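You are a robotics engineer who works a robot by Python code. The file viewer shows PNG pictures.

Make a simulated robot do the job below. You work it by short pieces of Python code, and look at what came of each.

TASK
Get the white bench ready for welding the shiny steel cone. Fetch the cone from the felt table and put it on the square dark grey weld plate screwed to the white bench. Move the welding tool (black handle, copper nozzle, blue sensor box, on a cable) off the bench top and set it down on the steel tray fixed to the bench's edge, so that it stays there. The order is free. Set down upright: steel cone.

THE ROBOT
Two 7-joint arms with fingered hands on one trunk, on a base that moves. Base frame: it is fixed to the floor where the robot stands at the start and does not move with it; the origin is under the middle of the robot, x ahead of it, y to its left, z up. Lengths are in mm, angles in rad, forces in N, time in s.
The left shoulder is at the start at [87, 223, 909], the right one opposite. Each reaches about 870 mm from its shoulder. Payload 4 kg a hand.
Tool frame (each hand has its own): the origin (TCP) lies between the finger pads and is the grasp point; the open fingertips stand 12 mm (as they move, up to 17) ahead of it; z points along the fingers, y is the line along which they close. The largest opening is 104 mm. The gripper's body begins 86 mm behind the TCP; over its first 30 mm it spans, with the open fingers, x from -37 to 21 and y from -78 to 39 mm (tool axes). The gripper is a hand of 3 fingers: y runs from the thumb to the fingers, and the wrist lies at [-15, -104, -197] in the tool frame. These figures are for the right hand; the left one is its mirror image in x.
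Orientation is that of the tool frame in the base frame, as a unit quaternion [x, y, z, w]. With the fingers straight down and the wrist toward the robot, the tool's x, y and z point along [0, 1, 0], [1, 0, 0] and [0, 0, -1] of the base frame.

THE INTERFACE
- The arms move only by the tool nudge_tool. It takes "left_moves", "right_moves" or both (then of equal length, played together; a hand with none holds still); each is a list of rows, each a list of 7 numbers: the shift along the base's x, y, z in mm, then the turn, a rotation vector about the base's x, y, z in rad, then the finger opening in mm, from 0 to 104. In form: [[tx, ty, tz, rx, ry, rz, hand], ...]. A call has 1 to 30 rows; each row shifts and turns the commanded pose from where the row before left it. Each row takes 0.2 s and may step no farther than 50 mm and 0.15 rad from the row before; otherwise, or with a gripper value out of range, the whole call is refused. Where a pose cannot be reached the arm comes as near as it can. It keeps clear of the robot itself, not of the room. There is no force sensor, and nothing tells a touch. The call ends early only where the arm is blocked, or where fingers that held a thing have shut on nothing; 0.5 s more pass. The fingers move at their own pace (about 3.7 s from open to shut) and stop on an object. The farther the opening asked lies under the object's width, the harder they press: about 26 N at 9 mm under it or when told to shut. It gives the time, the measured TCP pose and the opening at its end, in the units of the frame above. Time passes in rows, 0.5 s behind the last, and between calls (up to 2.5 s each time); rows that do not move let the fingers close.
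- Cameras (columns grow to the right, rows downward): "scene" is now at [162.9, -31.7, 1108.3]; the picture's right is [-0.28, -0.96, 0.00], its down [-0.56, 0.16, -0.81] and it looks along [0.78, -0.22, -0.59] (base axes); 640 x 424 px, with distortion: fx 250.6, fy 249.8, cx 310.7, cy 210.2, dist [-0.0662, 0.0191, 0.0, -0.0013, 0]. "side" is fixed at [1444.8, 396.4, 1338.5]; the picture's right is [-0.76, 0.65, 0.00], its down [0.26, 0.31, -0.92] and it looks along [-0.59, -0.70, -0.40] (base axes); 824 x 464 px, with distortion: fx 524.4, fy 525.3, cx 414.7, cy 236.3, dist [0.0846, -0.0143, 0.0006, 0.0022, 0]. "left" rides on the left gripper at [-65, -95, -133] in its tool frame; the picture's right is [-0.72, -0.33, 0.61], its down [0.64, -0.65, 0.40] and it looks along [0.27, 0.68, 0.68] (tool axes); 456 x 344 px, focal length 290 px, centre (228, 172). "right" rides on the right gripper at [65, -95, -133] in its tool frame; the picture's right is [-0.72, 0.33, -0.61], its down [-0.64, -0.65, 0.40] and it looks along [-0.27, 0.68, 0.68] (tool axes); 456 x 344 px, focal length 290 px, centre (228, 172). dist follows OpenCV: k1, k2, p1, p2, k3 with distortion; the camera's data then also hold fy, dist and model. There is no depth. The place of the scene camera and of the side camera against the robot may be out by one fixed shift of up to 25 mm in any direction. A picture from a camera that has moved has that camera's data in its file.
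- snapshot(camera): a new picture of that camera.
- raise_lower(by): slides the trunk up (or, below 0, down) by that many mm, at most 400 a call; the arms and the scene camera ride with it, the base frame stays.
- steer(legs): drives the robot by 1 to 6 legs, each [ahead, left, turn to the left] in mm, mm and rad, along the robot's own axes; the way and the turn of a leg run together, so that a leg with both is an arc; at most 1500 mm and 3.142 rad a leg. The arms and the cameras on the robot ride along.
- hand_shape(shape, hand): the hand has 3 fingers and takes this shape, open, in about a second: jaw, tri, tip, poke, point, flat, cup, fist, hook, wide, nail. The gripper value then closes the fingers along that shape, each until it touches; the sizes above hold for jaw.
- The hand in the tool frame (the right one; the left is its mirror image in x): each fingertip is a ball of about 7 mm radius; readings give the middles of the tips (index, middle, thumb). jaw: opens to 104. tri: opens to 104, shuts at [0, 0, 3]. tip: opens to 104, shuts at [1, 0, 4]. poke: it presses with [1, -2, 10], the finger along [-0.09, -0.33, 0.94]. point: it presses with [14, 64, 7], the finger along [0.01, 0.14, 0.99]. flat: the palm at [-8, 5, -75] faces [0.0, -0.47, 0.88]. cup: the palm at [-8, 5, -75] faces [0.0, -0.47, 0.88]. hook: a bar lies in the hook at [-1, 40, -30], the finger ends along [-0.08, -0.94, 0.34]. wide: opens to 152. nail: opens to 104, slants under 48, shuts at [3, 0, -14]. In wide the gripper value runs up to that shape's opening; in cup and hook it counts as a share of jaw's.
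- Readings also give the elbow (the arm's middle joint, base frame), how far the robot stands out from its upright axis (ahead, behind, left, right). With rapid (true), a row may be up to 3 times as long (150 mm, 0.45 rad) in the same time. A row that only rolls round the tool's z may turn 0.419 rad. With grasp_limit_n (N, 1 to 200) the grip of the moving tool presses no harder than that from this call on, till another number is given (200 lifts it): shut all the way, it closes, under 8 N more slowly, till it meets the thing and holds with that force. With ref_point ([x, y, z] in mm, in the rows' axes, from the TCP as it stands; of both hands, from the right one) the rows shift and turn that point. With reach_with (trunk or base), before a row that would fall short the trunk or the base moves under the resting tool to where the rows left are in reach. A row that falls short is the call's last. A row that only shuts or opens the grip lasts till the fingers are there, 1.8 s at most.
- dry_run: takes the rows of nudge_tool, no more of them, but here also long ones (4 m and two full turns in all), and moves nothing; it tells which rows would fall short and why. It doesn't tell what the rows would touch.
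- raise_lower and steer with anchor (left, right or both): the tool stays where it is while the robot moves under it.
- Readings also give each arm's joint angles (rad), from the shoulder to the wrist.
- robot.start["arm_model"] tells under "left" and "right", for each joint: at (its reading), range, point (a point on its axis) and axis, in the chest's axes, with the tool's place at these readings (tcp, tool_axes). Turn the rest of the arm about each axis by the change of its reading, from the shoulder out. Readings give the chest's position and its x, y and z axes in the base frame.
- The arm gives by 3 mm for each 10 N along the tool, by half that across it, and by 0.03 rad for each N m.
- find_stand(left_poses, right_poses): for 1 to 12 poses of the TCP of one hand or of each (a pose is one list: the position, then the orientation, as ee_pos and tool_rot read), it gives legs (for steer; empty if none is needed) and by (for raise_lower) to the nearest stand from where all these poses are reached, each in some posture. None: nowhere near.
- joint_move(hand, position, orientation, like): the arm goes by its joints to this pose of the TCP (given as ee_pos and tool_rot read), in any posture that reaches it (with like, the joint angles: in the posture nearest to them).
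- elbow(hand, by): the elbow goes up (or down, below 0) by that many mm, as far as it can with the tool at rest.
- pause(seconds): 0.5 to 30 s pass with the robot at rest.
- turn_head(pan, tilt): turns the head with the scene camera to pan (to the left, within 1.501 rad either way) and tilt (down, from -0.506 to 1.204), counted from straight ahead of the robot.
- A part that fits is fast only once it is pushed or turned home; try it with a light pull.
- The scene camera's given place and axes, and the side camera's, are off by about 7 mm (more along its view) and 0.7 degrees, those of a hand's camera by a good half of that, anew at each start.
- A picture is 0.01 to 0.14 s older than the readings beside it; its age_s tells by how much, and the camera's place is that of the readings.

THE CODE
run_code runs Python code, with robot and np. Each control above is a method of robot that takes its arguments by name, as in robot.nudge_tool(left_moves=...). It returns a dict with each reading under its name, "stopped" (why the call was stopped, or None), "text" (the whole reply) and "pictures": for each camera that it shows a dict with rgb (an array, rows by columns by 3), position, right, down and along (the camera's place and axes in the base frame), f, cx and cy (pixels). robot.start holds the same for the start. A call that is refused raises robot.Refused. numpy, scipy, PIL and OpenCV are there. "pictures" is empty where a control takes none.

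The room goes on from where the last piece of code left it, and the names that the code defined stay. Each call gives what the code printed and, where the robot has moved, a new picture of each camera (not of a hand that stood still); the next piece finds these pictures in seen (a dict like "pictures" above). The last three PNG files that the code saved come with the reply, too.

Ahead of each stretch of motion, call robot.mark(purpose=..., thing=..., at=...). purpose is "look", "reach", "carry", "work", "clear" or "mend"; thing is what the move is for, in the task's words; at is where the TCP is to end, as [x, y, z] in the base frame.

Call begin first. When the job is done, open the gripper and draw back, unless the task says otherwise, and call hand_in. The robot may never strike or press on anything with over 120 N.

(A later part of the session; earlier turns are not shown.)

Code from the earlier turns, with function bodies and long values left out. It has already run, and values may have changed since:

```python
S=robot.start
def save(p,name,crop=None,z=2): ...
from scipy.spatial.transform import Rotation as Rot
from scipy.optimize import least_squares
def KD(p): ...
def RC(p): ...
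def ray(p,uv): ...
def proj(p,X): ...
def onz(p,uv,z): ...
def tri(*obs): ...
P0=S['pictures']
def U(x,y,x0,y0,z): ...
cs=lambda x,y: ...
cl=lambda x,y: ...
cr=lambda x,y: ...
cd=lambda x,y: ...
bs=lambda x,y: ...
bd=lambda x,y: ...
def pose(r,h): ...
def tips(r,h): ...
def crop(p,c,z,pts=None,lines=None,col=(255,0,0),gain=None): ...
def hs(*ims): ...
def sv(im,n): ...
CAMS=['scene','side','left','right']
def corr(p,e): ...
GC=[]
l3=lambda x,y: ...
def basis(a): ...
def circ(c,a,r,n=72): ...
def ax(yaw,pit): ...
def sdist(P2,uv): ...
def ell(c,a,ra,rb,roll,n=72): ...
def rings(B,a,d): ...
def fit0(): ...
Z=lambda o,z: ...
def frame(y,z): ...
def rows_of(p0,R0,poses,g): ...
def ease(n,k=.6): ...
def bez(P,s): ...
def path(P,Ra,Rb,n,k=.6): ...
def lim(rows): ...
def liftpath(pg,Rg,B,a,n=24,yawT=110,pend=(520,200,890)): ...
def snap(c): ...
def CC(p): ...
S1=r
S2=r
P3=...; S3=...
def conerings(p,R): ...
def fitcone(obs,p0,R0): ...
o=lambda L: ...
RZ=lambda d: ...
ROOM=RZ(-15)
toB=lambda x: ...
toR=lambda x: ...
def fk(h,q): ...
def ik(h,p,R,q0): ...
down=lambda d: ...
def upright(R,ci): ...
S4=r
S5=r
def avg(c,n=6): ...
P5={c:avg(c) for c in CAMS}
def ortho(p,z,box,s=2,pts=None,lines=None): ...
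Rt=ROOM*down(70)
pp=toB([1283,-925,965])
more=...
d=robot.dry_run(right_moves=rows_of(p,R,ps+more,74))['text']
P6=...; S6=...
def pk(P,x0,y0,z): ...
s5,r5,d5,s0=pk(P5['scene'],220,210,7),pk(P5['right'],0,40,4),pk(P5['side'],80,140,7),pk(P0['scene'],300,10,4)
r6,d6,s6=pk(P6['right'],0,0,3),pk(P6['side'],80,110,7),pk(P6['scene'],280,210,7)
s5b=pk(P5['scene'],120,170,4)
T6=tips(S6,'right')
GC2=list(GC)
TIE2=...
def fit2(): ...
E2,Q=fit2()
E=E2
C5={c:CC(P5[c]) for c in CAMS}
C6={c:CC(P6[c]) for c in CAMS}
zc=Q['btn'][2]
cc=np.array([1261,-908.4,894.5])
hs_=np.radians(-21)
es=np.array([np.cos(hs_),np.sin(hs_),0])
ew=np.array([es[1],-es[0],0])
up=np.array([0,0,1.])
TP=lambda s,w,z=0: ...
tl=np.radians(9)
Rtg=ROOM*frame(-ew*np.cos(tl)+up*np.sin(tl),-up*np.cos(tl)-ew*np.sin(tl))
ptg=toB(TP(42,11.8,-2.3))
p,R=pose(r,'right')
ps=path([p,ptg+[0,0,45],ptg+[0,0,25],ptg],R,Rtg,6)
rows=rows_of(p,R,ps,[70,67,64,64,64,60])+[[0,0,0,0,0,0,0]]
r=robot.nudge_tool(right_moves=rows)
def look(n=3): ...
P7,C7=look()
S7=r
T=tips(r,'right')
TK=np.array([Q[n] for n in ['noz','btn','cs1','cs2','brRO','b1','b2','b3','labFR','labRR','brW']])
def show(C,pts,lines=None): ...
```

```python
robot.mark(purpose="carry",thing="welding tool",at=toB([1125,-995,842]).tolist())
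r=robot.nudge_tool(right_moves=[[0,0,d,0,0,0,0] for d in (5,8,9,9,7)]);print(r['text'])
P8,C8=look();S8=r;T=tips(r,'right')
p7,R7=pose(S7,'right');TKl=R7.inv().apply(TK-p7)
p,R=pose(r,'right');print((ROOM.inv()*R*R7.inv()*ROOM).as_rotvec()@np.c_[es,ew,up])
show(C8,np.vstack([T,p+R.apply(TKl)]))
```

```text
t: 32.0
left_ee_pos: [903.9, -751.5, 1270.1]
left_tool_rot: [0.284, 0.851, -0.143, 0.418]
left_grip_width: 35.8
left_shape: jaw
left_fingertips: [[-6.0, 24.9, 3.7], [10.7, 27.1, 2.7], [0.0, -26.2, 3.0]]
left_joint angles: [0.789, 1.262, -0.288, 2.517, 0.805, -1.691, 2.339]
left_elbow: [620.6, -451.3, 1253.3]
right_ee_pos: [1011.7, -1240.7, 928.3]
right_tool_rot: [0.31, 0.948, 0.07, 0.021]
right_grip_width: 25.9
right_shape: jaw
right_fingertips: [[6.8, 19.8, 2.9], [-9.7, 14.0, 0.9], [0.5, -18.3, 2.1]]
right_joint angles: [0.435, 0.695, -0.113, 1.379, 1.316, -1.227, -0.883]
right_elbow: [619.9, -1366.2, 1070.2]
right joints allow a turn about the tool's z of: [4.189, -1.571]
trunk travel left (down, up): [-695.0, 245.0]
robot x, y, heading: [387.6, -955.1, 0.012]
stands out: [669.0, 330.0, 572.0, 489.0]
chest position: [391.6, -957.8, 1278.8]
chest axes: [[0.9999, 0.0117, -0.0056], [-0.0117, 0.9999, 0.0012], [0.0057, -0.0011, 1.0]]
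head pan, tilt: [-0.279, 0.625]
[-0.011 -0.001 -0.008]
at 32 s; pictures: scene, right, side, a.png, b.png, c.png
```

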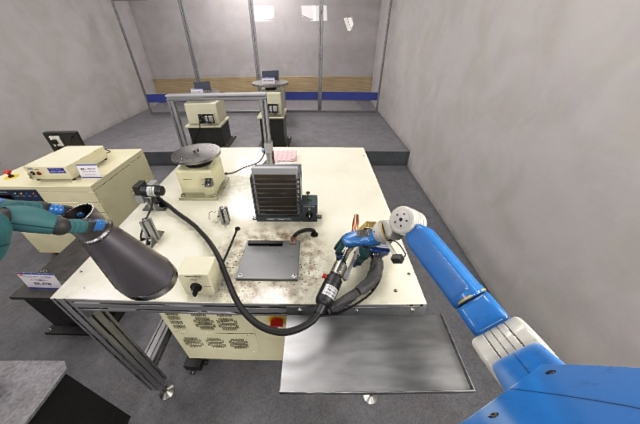

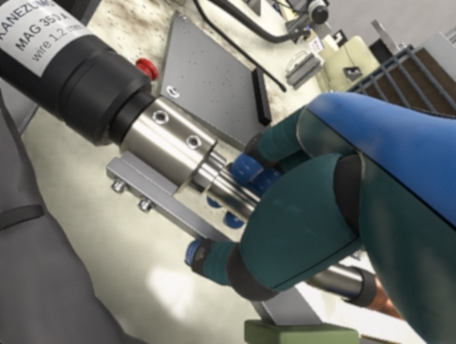

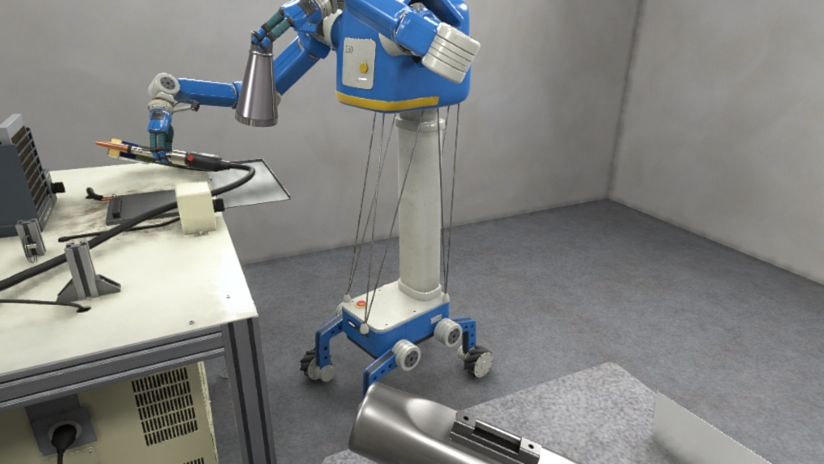

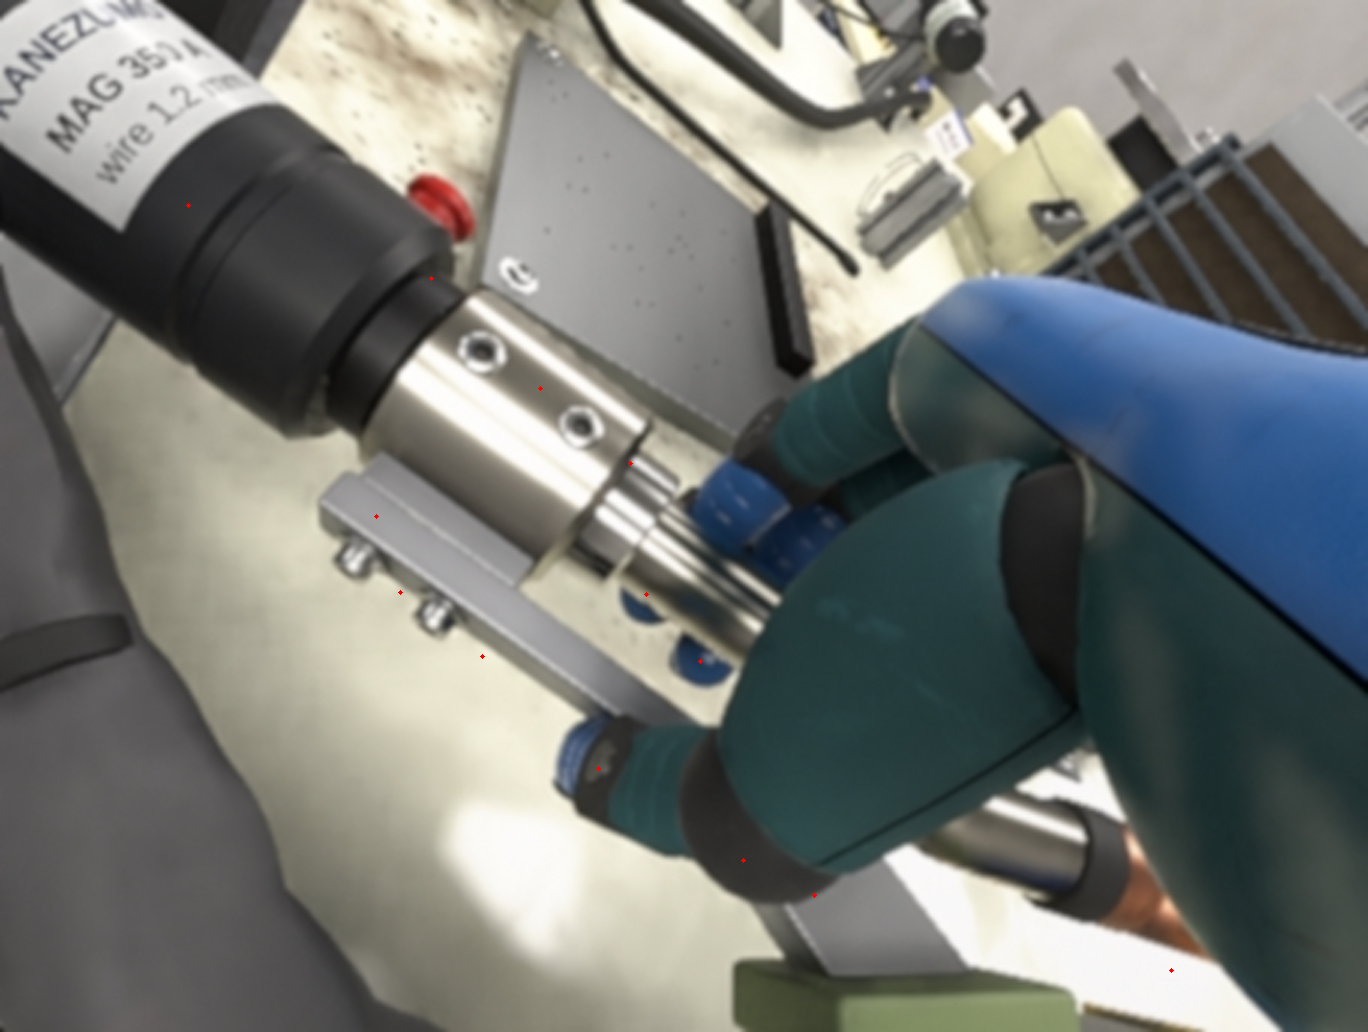

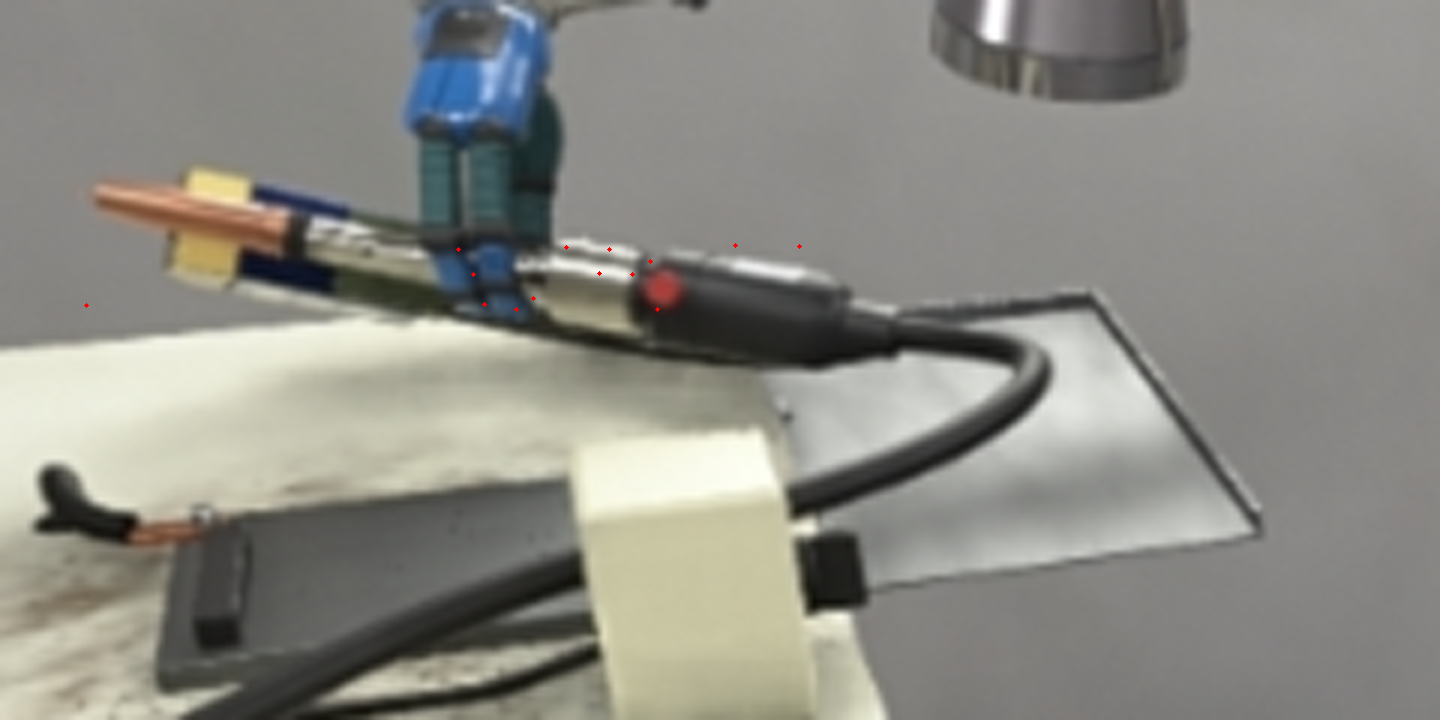

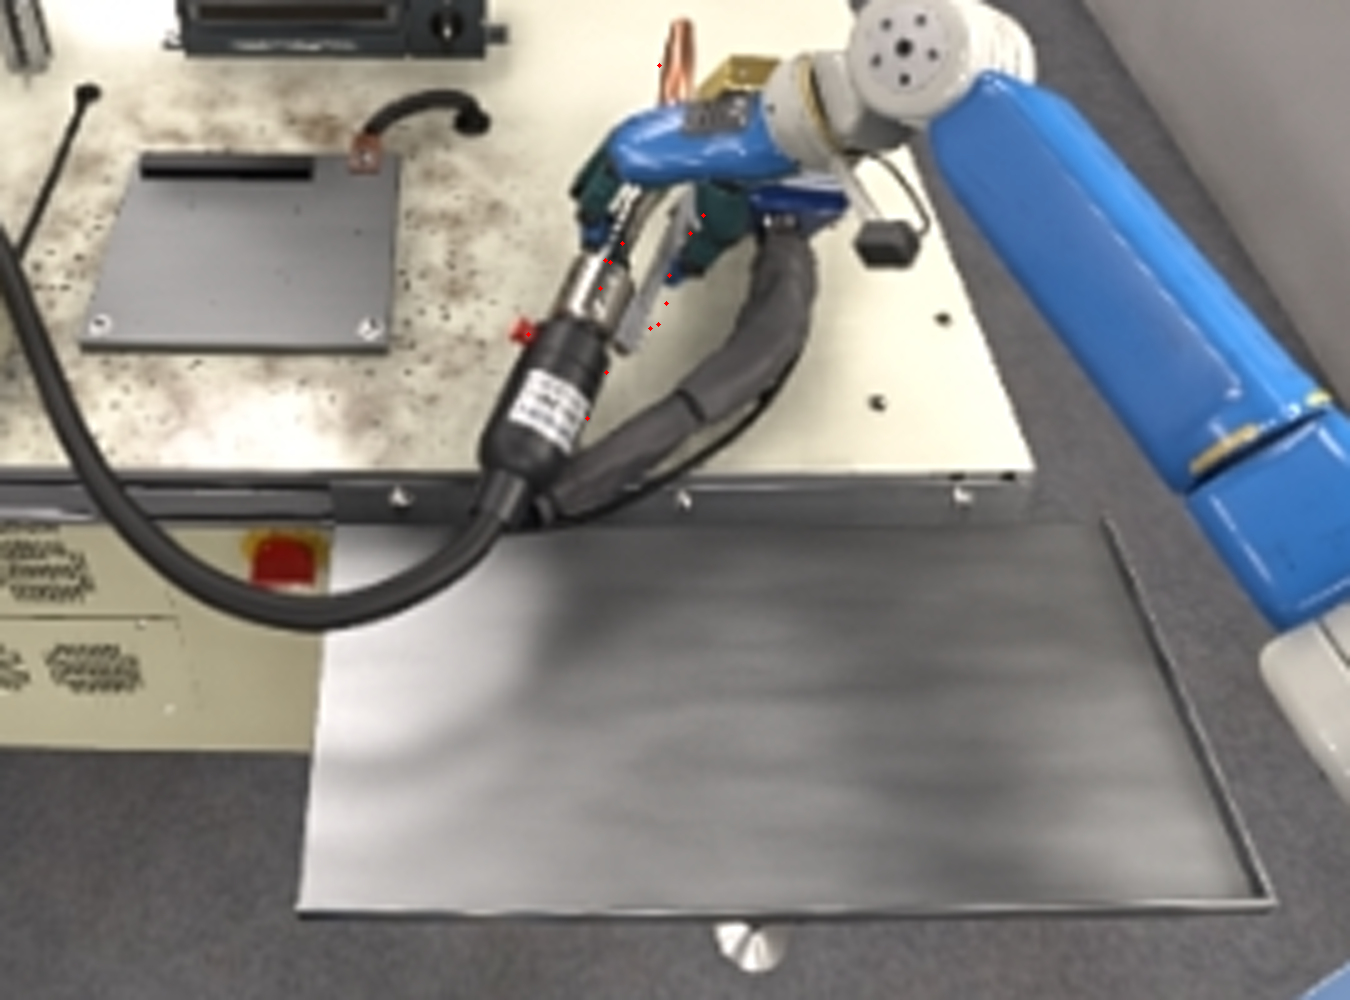

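```python
# sphere model of the torch as it lay (room coords)
zc=894.5
SP=[(*TP(s,0),rad) for s,rad in [(-138,9),(-120,10),(-98,23),(-70,23),(-40,23),(0,18),(60,8)]]
SP+=[(1237,-866,zc,4),(1474,-966,896,4),(1400,-958,896,10)]
SP+=[(u,v,zc,rad) for u,v,rad in [(1325,-1038,17),(1290,-1034,21),(1260,-1020,21),(1232,-996,17),(1214,-968,14),(1190,-935,16),(1165,-905,15),(1146,-886,10)]]
SP+=[(u,v,zc,3) for u,v in [(1300,-1056),(1265,-1050),(1230,-1033),(1195,-1003),(1165,-965),(1143,-920),(1128,-880)]]
SP+=[(u,v,z,1) for u,v in [(1345,-990),(1352,-1078),(1450,-1068),(1450,-995)] for z in (873,916)]
SP=np.array(SP);SPB=toB(SP[:,:3])
Q['tail']=toB(TP(-138,0));Q['nozr']=toB([1400,-958,896])
def fittorch(ob,R0=Rot.identity(),t0=np.zeros(3)):
    c0=toB(cc)
    f=lambda x,X:c0+t0+x[:3]+(Rot.from_rotvec(x[3:])*R0).apply(X-c0)
    def res(x): return np.concatenate([(proj(c,f(x,Q[n]))[0]-uv)/s for n,(c,uv),s in ob])
    s=least_squares(res,np.zeros(6),x_scale=[1,1,1,.01,.01,.01],loss='soft_l1');print(s.fun.round(1))
    Rr=Rot.from_rotvec(s.x[3:])*R0
    return (lambda X:f(s.x,X)),Rr
r8,d8,s8=pk(C8['right'],0,0,3),pk(C8['side'],80,110,6),pk(C8['scene'],220,210,5)
ob=[('cs1',r8(482,351),1.5),('cs2',r8(581,427),1.5),('labFR',r8(122,231),1.5),('brRO',r8(321,498),1.5),('b1',r8(354,559),1.5),('b2',r8(435,617),1.5),('btn',r8(445,205),2.5),
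('noz',d8(96,192),.7),('btn',d8(663,288),.7),('tail',d8(897,334),1),('noz',s8(681,21),.7),('btn',s8(516,330),.7),('tail',s8(494,516),1)]
F8,RT8=fittorch(ob)
def report(F,RT):
    M=ROOM.inv()*RT*ROOM;a_,b_=M.apply(es),M.apply(ew)
    print('heading',np.degrees(np.arctan2(a_[1],a_[0])).round(1),'pitch',np.degrees(np.arcsin(a_[2])).round(1),'roll',np.degrees(np.arcsin(b_[2])).round(1))
    X=toR(F(SPB));print('low',(X[:,2]-SP[:,3]).round());print((X-SP[:,3:]).min(0).round(),(X+SP[:,3:]).max(0).round())
report(F8,RT8)
print('tips in torch',(toR(RT8.inv().apply(T-F8(toB(cc))))@np.c_[es,ew,up]).round(1))
show(C8,F8(np.vstack([SPB,TK])))
```

```text
[-0.2  0.4  0.1 -0.6 -0.7 -0.4 -0.4  0.4  1.8  0.2  0.9  0.3  0.2  0.   0.6  0.3  0.1  0.2  0.4  0.3  0.1  0.4 -0.3 -1.1 -1.   0.9]
heading -25.8 pitch 9.4 roll -26.0
low [906. 908. 899. 903. 908. 920. 940. 941. 981. 955. 895. 882. 877. 881. 888. 890. 894. 900. 895. 886. 881. 881. 885. 894. 903. 915. 953. 886. 924. 920. 958.
 946. 984.]
[ 1127. -1079.   877.] [1465. -834.  989.]
tips in torch [[ 39.9   2.2 -16.9]
 [ 56.8   7.2 -16.4]
 [ 48.3  38.3  -6. ]]
at 32 s; pictures: a.png, b.png, c.png
```

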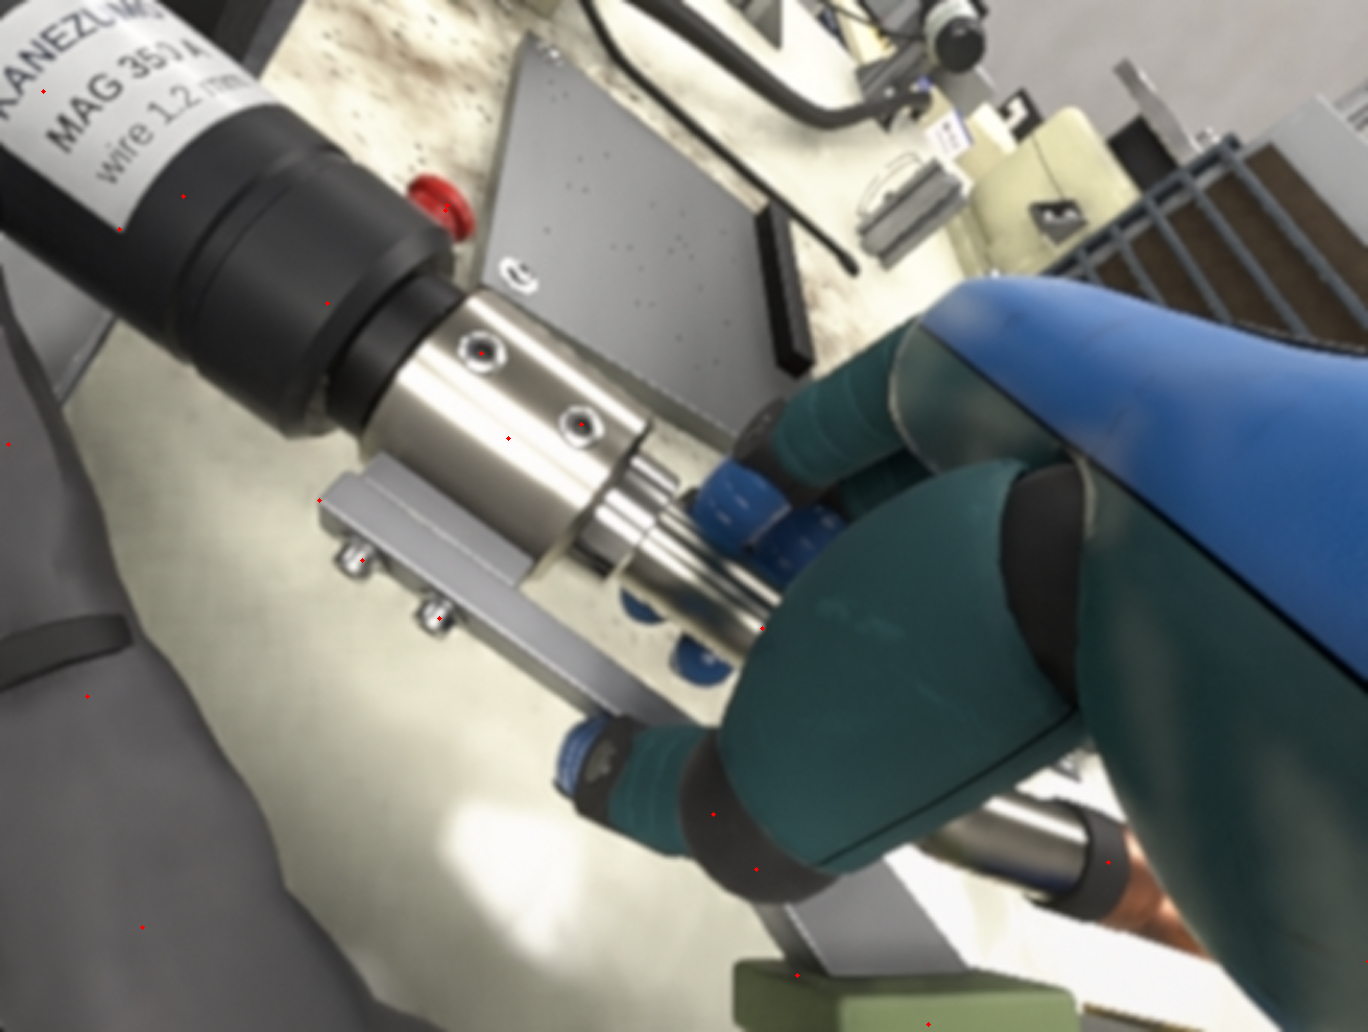

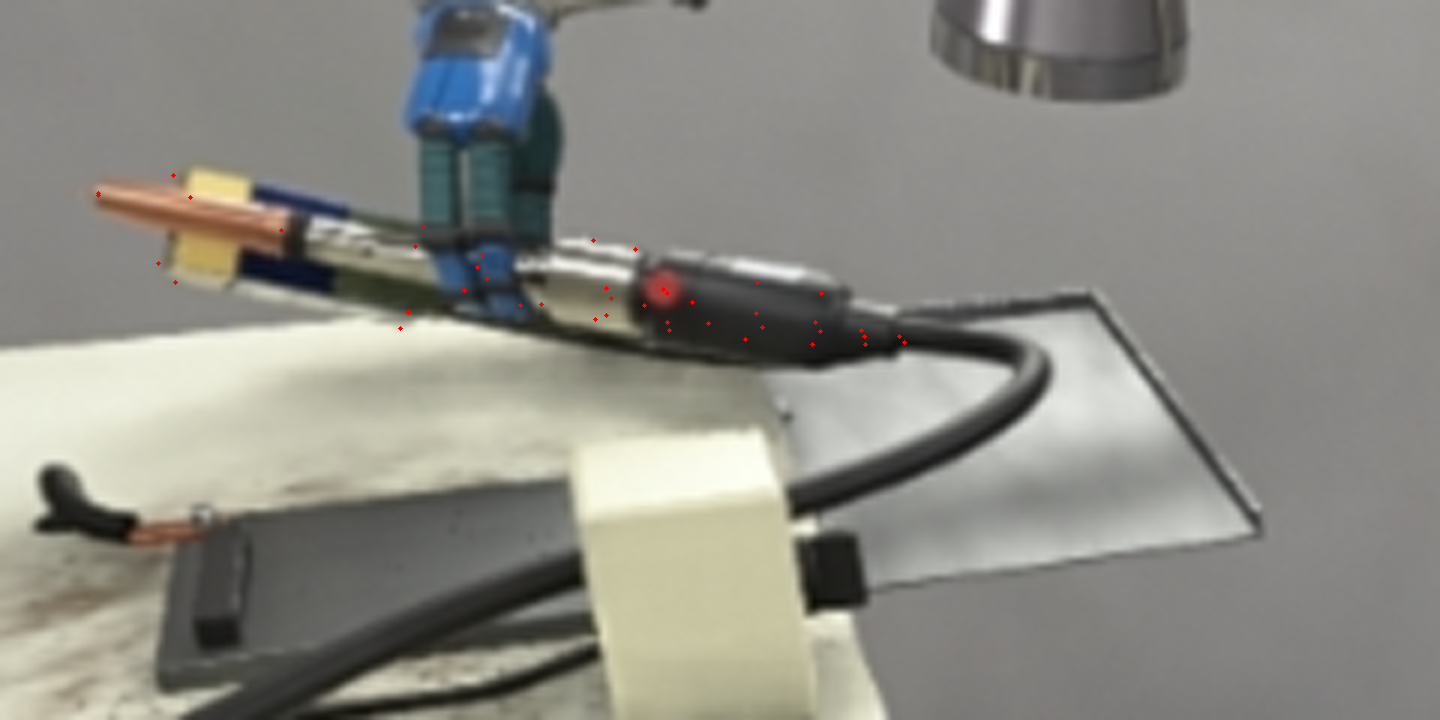

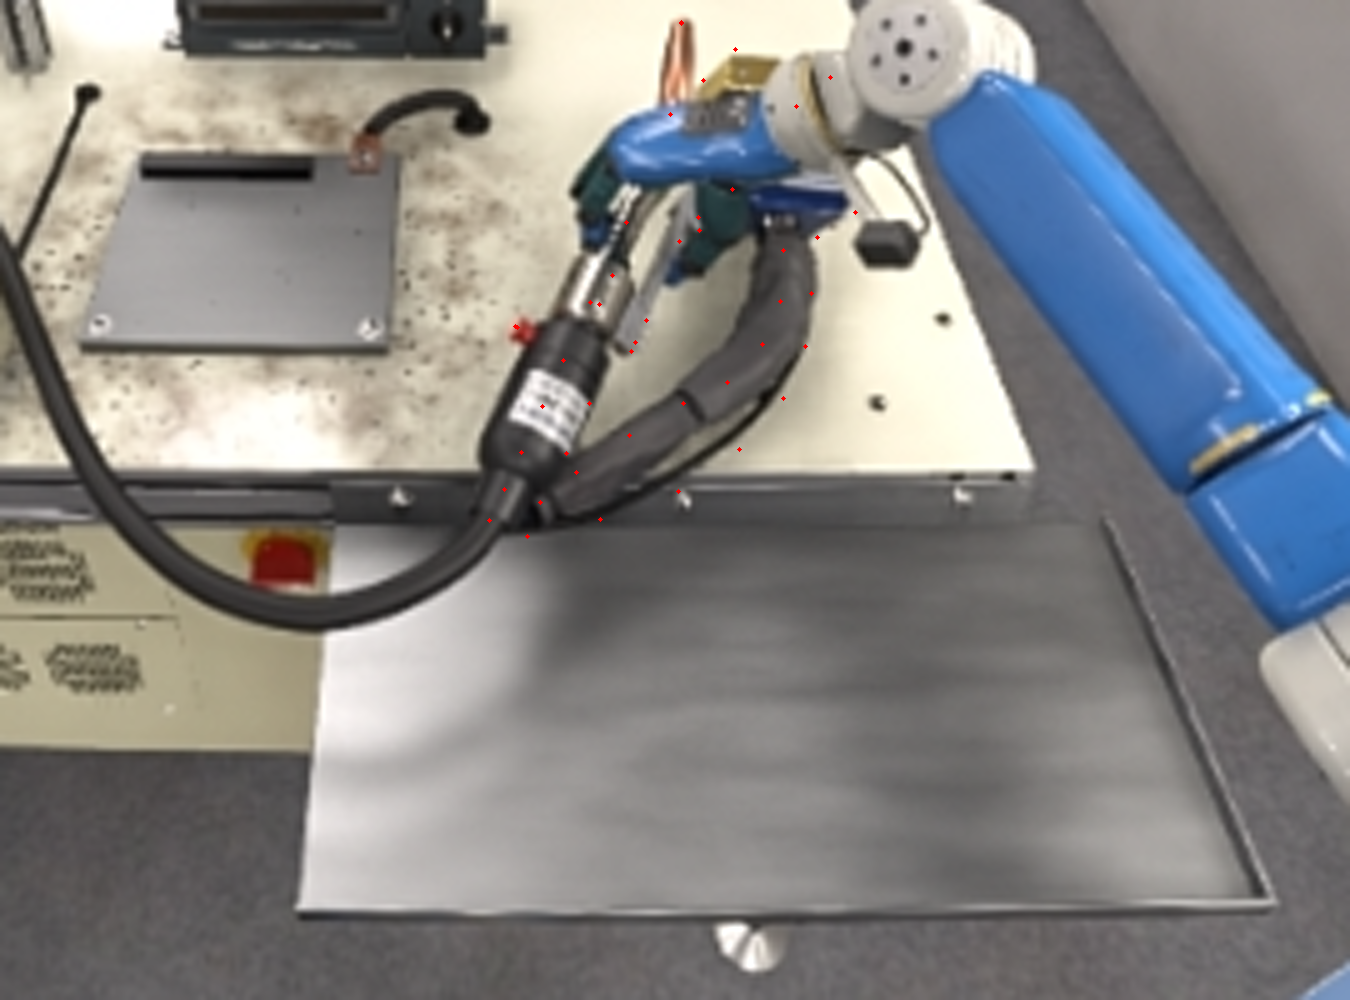

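```python
p,R=pose(r,'right')
def rel(F,RT,p,R): return (RT.inv().apply(p-F(toB(cc))),RT.inv()*R)   # hand in torch
def torchR(head,pitch,roll):
    return ROOM*RZ(head+21)*Rot.from_rotvec(ew*np.radians(pitch))*Rot.from_rotvec(-es*np.radians(roll))*ROOM.inv()
def hand_for(tail,head,pitch,roll,H):
    RT=torchR(head,pitch,roll);c=toB(tail)+RT.apply(toB(es*138))
    return c+RT.apply(H[0]),RT*H[1],(lambda X:c+RT.apply(X-toB(cc))),RT
H8=rel(F8,RT8,p,R);tail0=toR(F8(Q['tail']));print(tail0,(torchR(-25.8,9.4,-26.4)*RT8.inv()).magnitude())
pa,Ra,Fa,RTa=hand_for([tail0[0],tail0[1],955],-37,0,-12,H8);report(Fa,RTa);print(toR(p),toR(pa))
ps=path([p,p+[0,0,22],pa],R,Ra,6)
rows=rows_of(p,R,ps,0);print(lim(rows))
more=[hand_for(t,h,0,-12,H8)[:2] for t,h in [([1135,-842,955],-55),([1135,-835,955],-72),([1137,-827,940],-90.4),([1137,-827,850],-90.4)]]
for q_,R_ in more: print(toR(q_),ik('right',q_-np.array(r['chest position']),R_,np.array(r['right_joint angles'])))
d=robot.dry_run(right_moves=rows_of(p,R,ps+more,0))['text'];print(d)
```

```text
[1136.432 -842.892  915.046] 0.0008502926681567757
heading -37.0 pitch 0.0 roll -12.0
low [946. 945. 932. 932. 932. 937. 947. 957. 957. 947. 918. 912. 912. 919. 926. 929. 934. 941. 926. 925. 926. 929. 934. 941. 948. 923. 965. 907. 949. 916. 958.
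 930. 972.]
[ 1124. -1135.   907.] [1439. -834.  978.]
[1298.344 -936.577  928.3  ] [1274.426 -969.155  941.457]
(6, np.float64(11.5), np.float64(0.078))
[ 1227.223 -1004.725   941.457] (array([ 0.306,  1.141, -0.389,  1.719,  1.353, -1.014, -0.003]), np.float64(0.00047022438517865085), np.float64(0.7940534052015922))
[ 1175.617 -1017.578   941.457] (array([ 0.029,  1.149, -0.203,  2.003,  1.052, -1.029,  0.464]), np.float64(0.0036966277033521774), np.float64(0.5098895045075889))
[ 1117.91  -1013.065   926.457] (array([-0.119,  1.245, -0.281,  2.256,  0.681, -1.041,  1.106]), np.float64(0.02309040206341709), np.float64(0.2567846826302267))
[ 1117.91  -1013.065   836.457] (array([-0.218,  0.831, -0.215,  2.062,  0.496, -1.034,  0.78 ]), np.float64(0.004845780003293919), np.float64(0.4515602219170929))
every row is in reach
right fingertips at the last pose, as now bent (base frame): [[835.0, -1264.0, 836.0], [826.0, -1278.0, 835.0], [797.0, -1261.0, 839.0]]
at 32 s; pictures: scene, side
```

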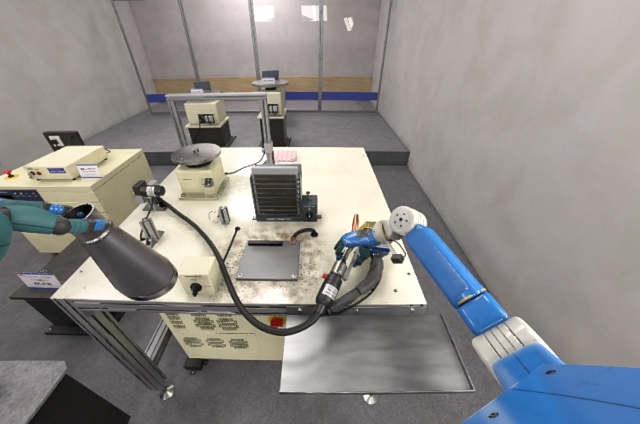

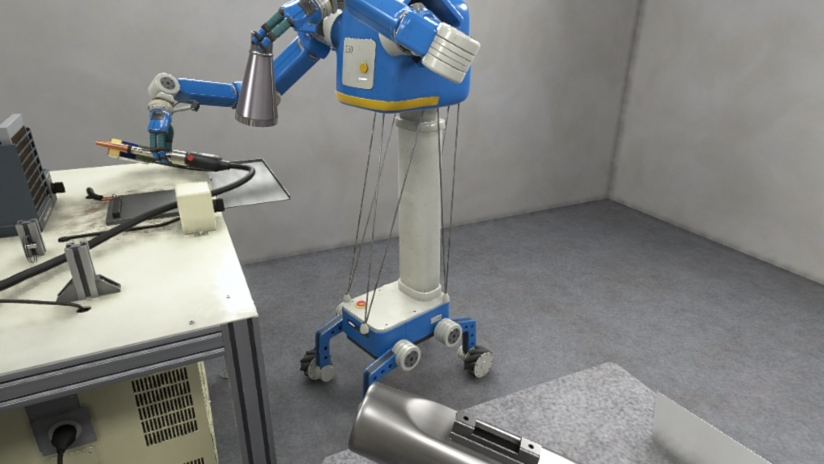

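```python
r=robot.nudge_tool(right_moves=rows);print(r['text'])
P9,C9=look();S9=r;T=tips(r,'right');p,R=pose(r,'right')
def predict(p,R,H):
    RT=R*H[1].inv();c=p-RT.apply(H[0]);return (lambda X:c+RT.apply(X-toB(cc))),RT
F9,RT9=predict(p,R,H8);report(F9,RT9)
TK=np.vstack([TK,Q['tail']])
show(C9,F9(TK))
```

```text
t: 34.8
left_ee_pos: [904.2, -751.1, 1271.1]
left_tool_rot: [0.284, 0.852, -0.142, 0.416]
left_grip_width: 35.8
left_shape: jaw
left_fingertips: [[-6.0, 24.9, 3.7], [10.7, 27.1, 2.7], [0.0, -26.2, 3.0]]
left_joint angles: [0.789, 1.262, -0.288, 2.517, 0.805, -1.691, 2.339]
left_elbow: [620.6, -451.3, 1253.3]
right_ee_pos: [977.7, -1264.8, 944.2]
right_tool_rot: [0.415, 0.904, 0.002, -0.1]
right_grip_width: 24.0
right_shape: jaw
right_fingertips: [[6.3, 18.8, 2.7], [-9.6, 13.0, 0.2], [-2.7, -17.7, 0.8]]
right_joint angles: [0.456, 0.78, -0.141, 1.438, 1.248, -1.395, -0.48]
right_elbow: [621.9, -1386.7, 1092.1]
right joints allow a turn about the tool's z of: [3.316, -1.222]
trunk travel left (down, up): [-695.0, 245.0]
robot x, y, heading: [387.6, -955.2, 0.012]
stands out: [650.0, 330.0, 572.0, 510.0]
chest position: [392.5, -956.9, 1279.2]
chest axes: [[0.9999, 0.0117, -0.006], [-0.0117, 0.9999, 0.0017], [0.006, -0.0016, 1.0]]
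head pan, tilt: [-0.279, 0.625]
heading -37.0 pitch -0.1 roll -12.8
low [949. 948. 935. 935. 935. 940. 950. 961. 960. 950. 919. 913. 914. 921. 928. 931. 936. 944. 928. 926. 927. 930. 936. 943. 951. 926. 968. 908. 950. 918. 960.
 933. 975.]
[ 1121. -1134.   908.] [1436. -834.  981.]
at 35 s; pictures: scene, right, side, a.png, b.png, c.png
```

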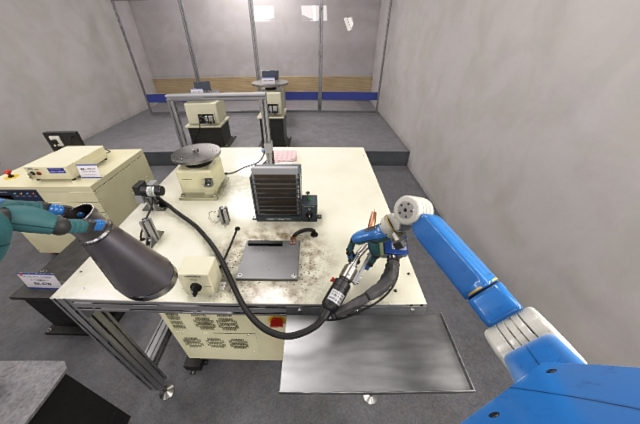

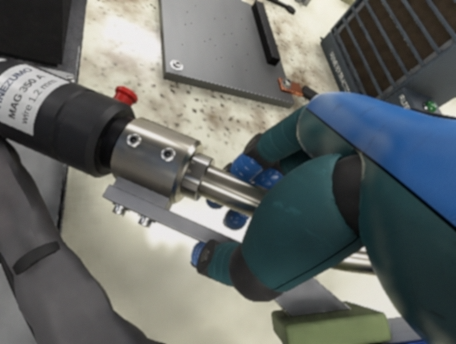

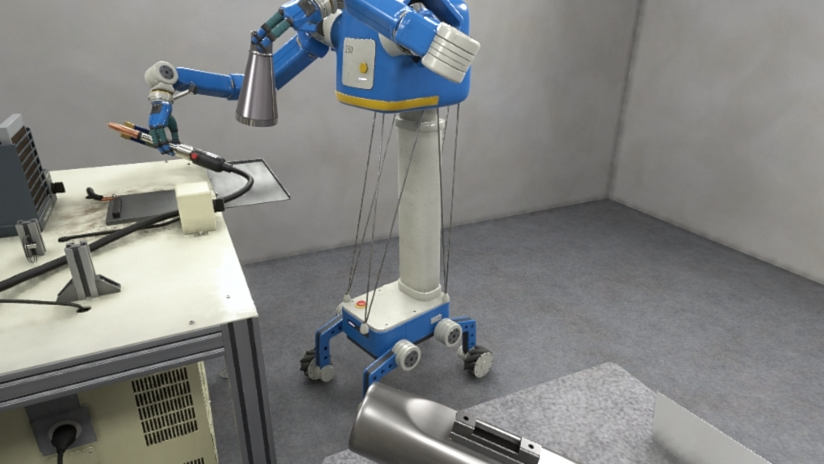

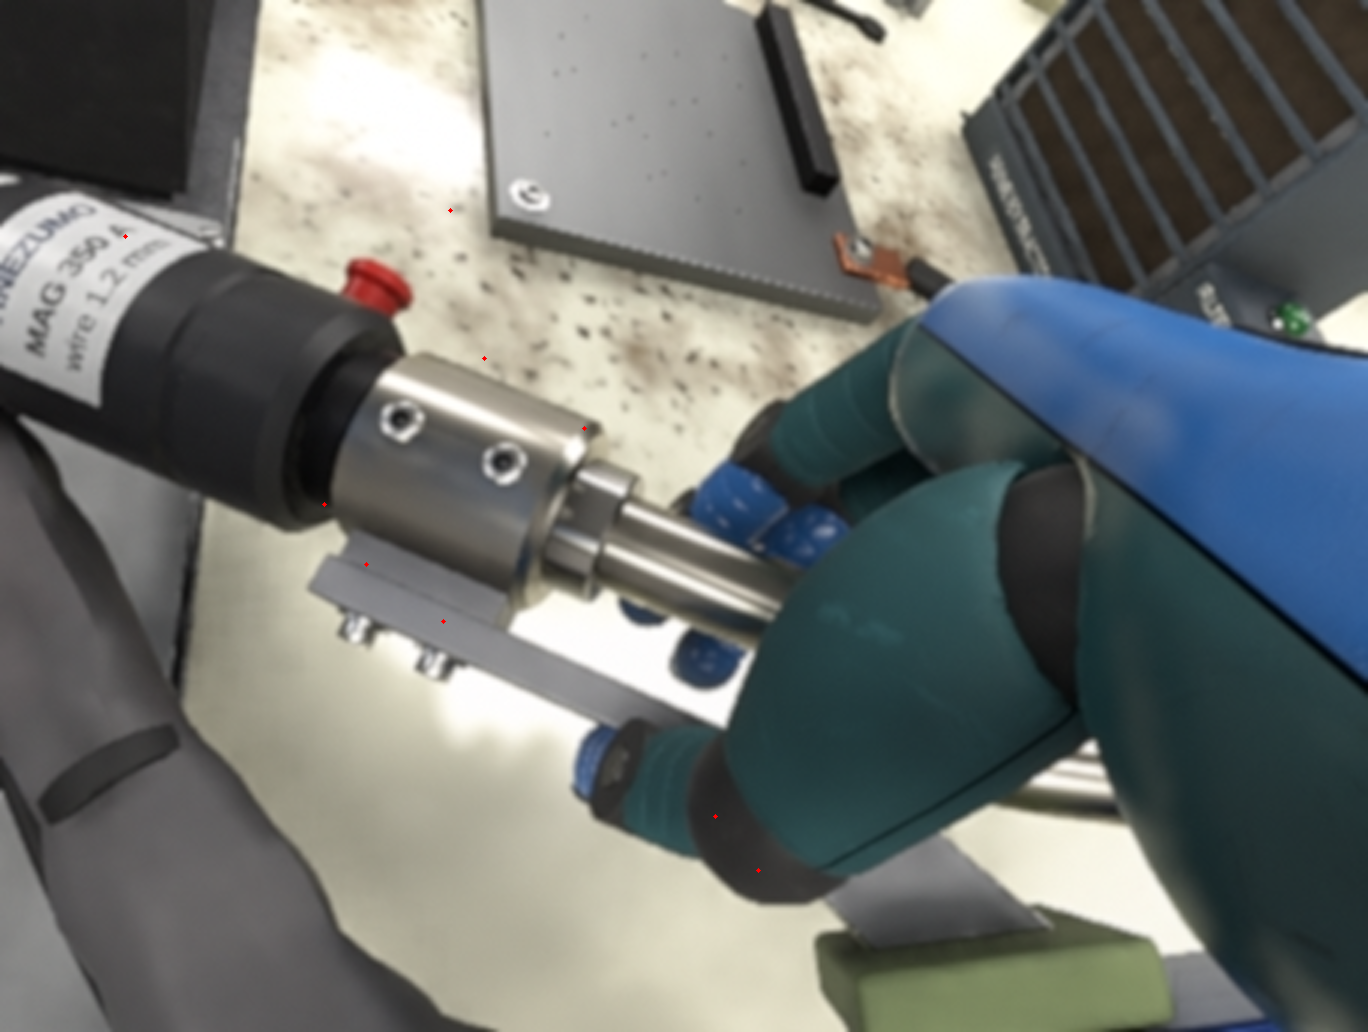

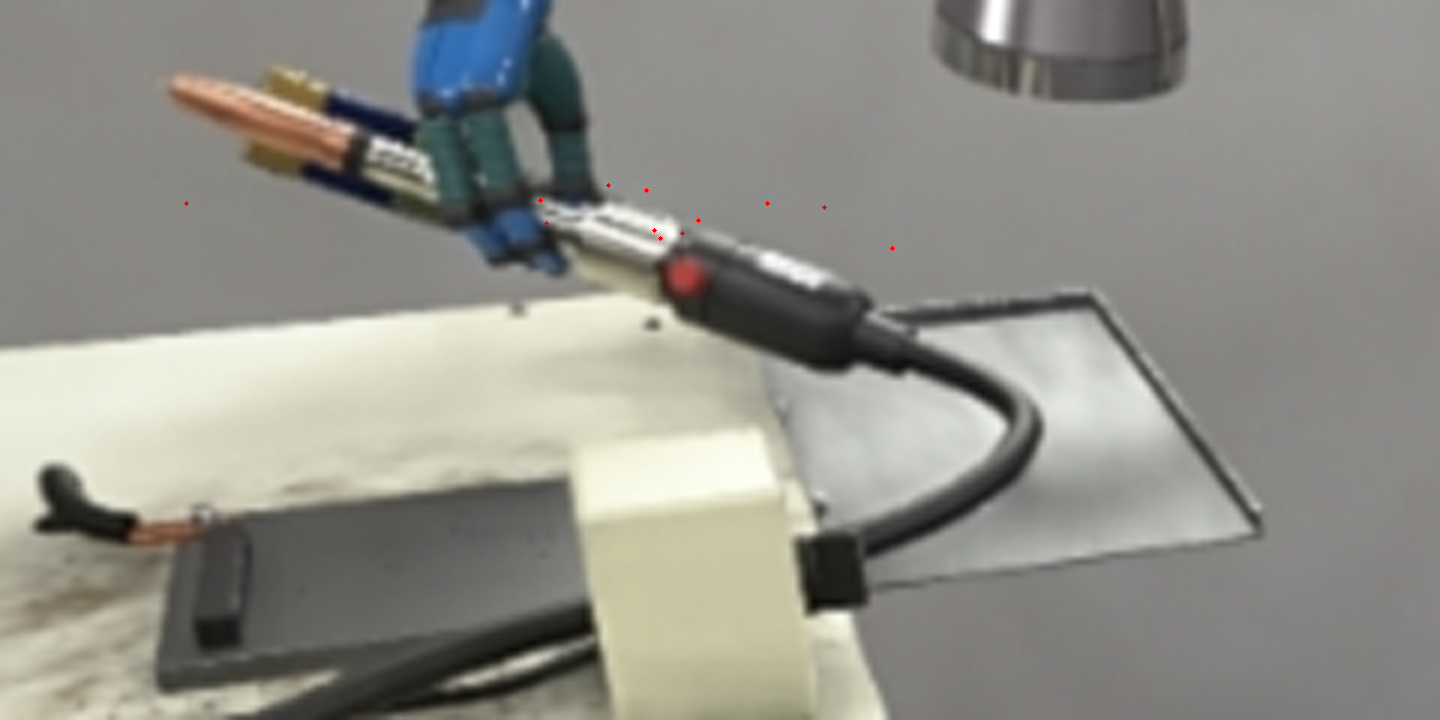

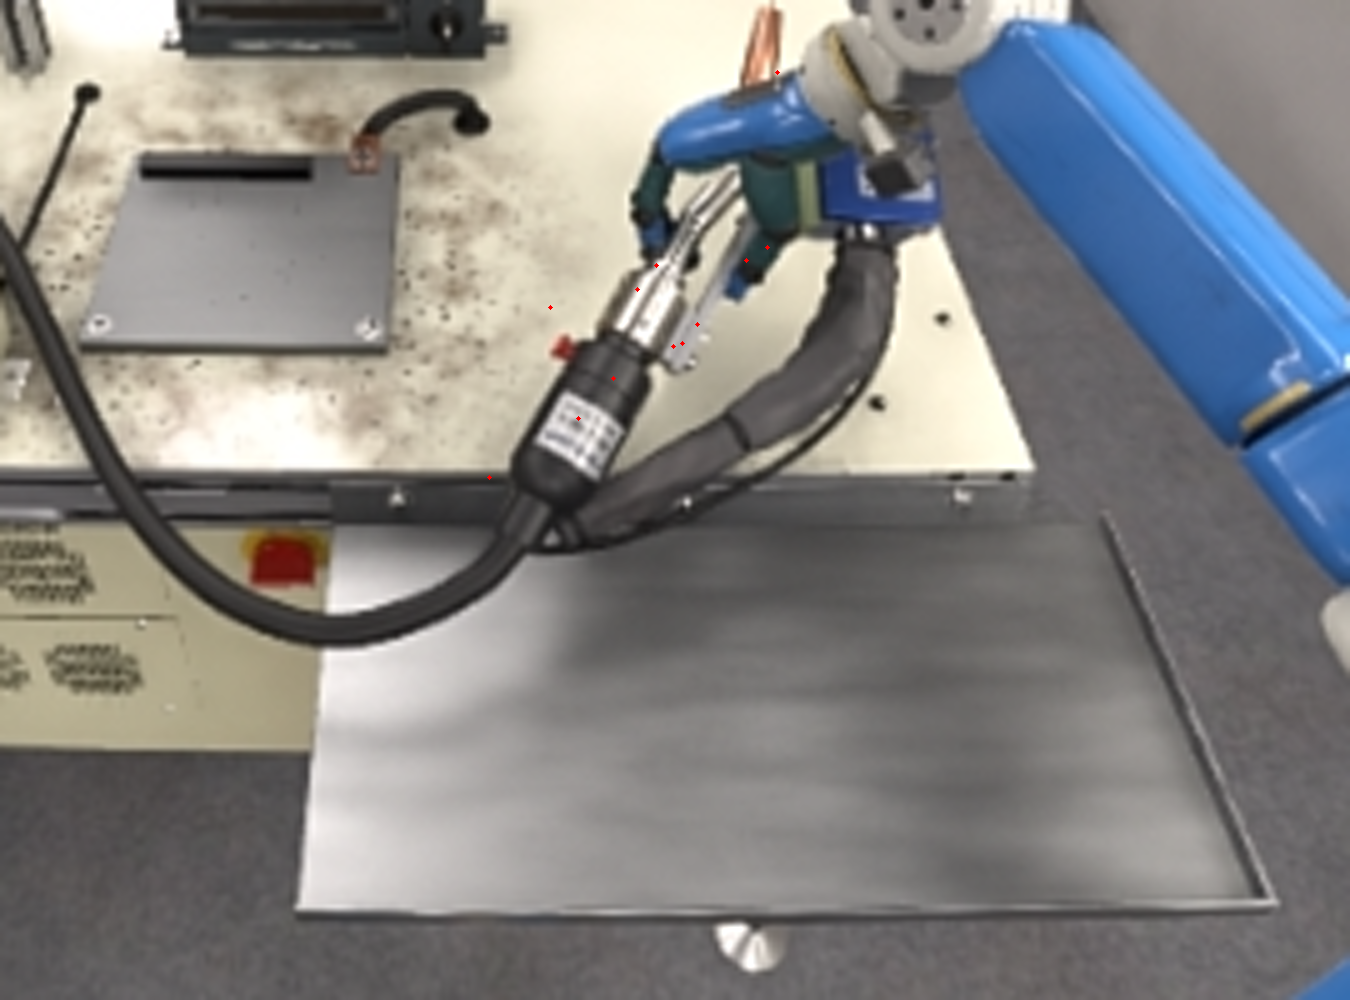

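```python
r9,d9,s9=pk(C9['right'],0,0,3),pk(C9['side'],80,110,6),pk(C9['scene'],220,210,5)
ob=[('cs1',r9(401,421),1.5),('cs2',r9(503,463),1.5),('labFR',r9(100,407),1.5),('brRO',r9(309,586),1.5),('b1',r9(355,630),1.5),('b2',r9(434,666),1.5),('btn',r9(380,280),2.5),
('noz',d9(171,86),.7),('btn',d9(685,275),.7),('tail',d9(908,354),1),('noz',s9(771,9),.7),('btn',s9(558,345),.7),('tail',s9(512,538),1)]
F9,RT9=fittorch(ob);report(F9,RT9);print(toR(F9(SPB))[10:18].round())
print('tips in torch',(toR(RT9.inv().apply(T-F9(toB(cc))))@np.c_[es,ew,up]).round(1))
for s_ in (S,S1,S2,S3,S4,S5,S6,S7,S8,S9): print(s_['chest position'],s_['chest axes'][2])
sv(hs(crop(P3['left'],(160,140,320,344),4),crop(P9['left'],(160,140,320,344),4)),'a.png')
```

```text
[-0.1  0.1 -0.  -0.1 -1.  -0.5 -0.4  0.4  2.1 -0.1  1.   0.4  1.   0.2  1.7 -0.1  0.2  0.4  0.2  0.  -0.2  0.3 -0.7 -0.5 -0.1  0.9]
heading -33.9 pitch 18.1 roll -21.1
low [ 893.  898.  892.  900.  910.  927.  956.  941. 1019.  984.  926.  908.  899.  896.  898.  893.  891.  892.  926.  912.  901.  893.  889.  890.  893.  942.
  980.  925.  963.  969. 1007.  985. 1023.]
[ 1123. -1124.   889.] [1427. -846. 1027.]
[[ 1283. -1066.   943.]
 [ 1253. -1055.   929.]
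 [ 1228. -1036.   920.]
 [ 1206. -1007.   913.]
 [ 1193.  -976.   912.]
 [ 1175.  -940.   909.]
 [ 1156.  -906.   906.]
 [ 1141.  -884.   902.]]
tips in torch [[ 38.5   4.5 -16.4]
 [ 53.8  11.8 -18.8]
 [ 48.2  38.1  -2.5]]
[3.4, 0.1, 900.6] [0.0026, -0.0001, 1.0]
[2.5, -0.6, 900.9] [0.0028, -0.0012, 1.0]
[2.8, -0.5, 900.9] [0.0031, -0.0012, 1.0]
[2.7, 0.4, 899.3] [0.0031, 0.0005, 1.0]
[4.1, 0.9, 1280.2] [0.0032, 0.0006, 1.0]
[390.1, -955.6, 1279.5] [0.0032, 0.0001, 1.0]
[389.8, -955.4, 1279.1] [0.003, 0.0002, 1.0]
[389.8, -956.6, 1280.2] [0.0039, 0.0, 1.0]
[391.6, -957.8, 1278.8] [0.0057, -0.0011, 1.0]
[392.5, -956.9, 1279.2] [0.006, -0.0016, 1.0]
at 35 s; pictures: a.png
```

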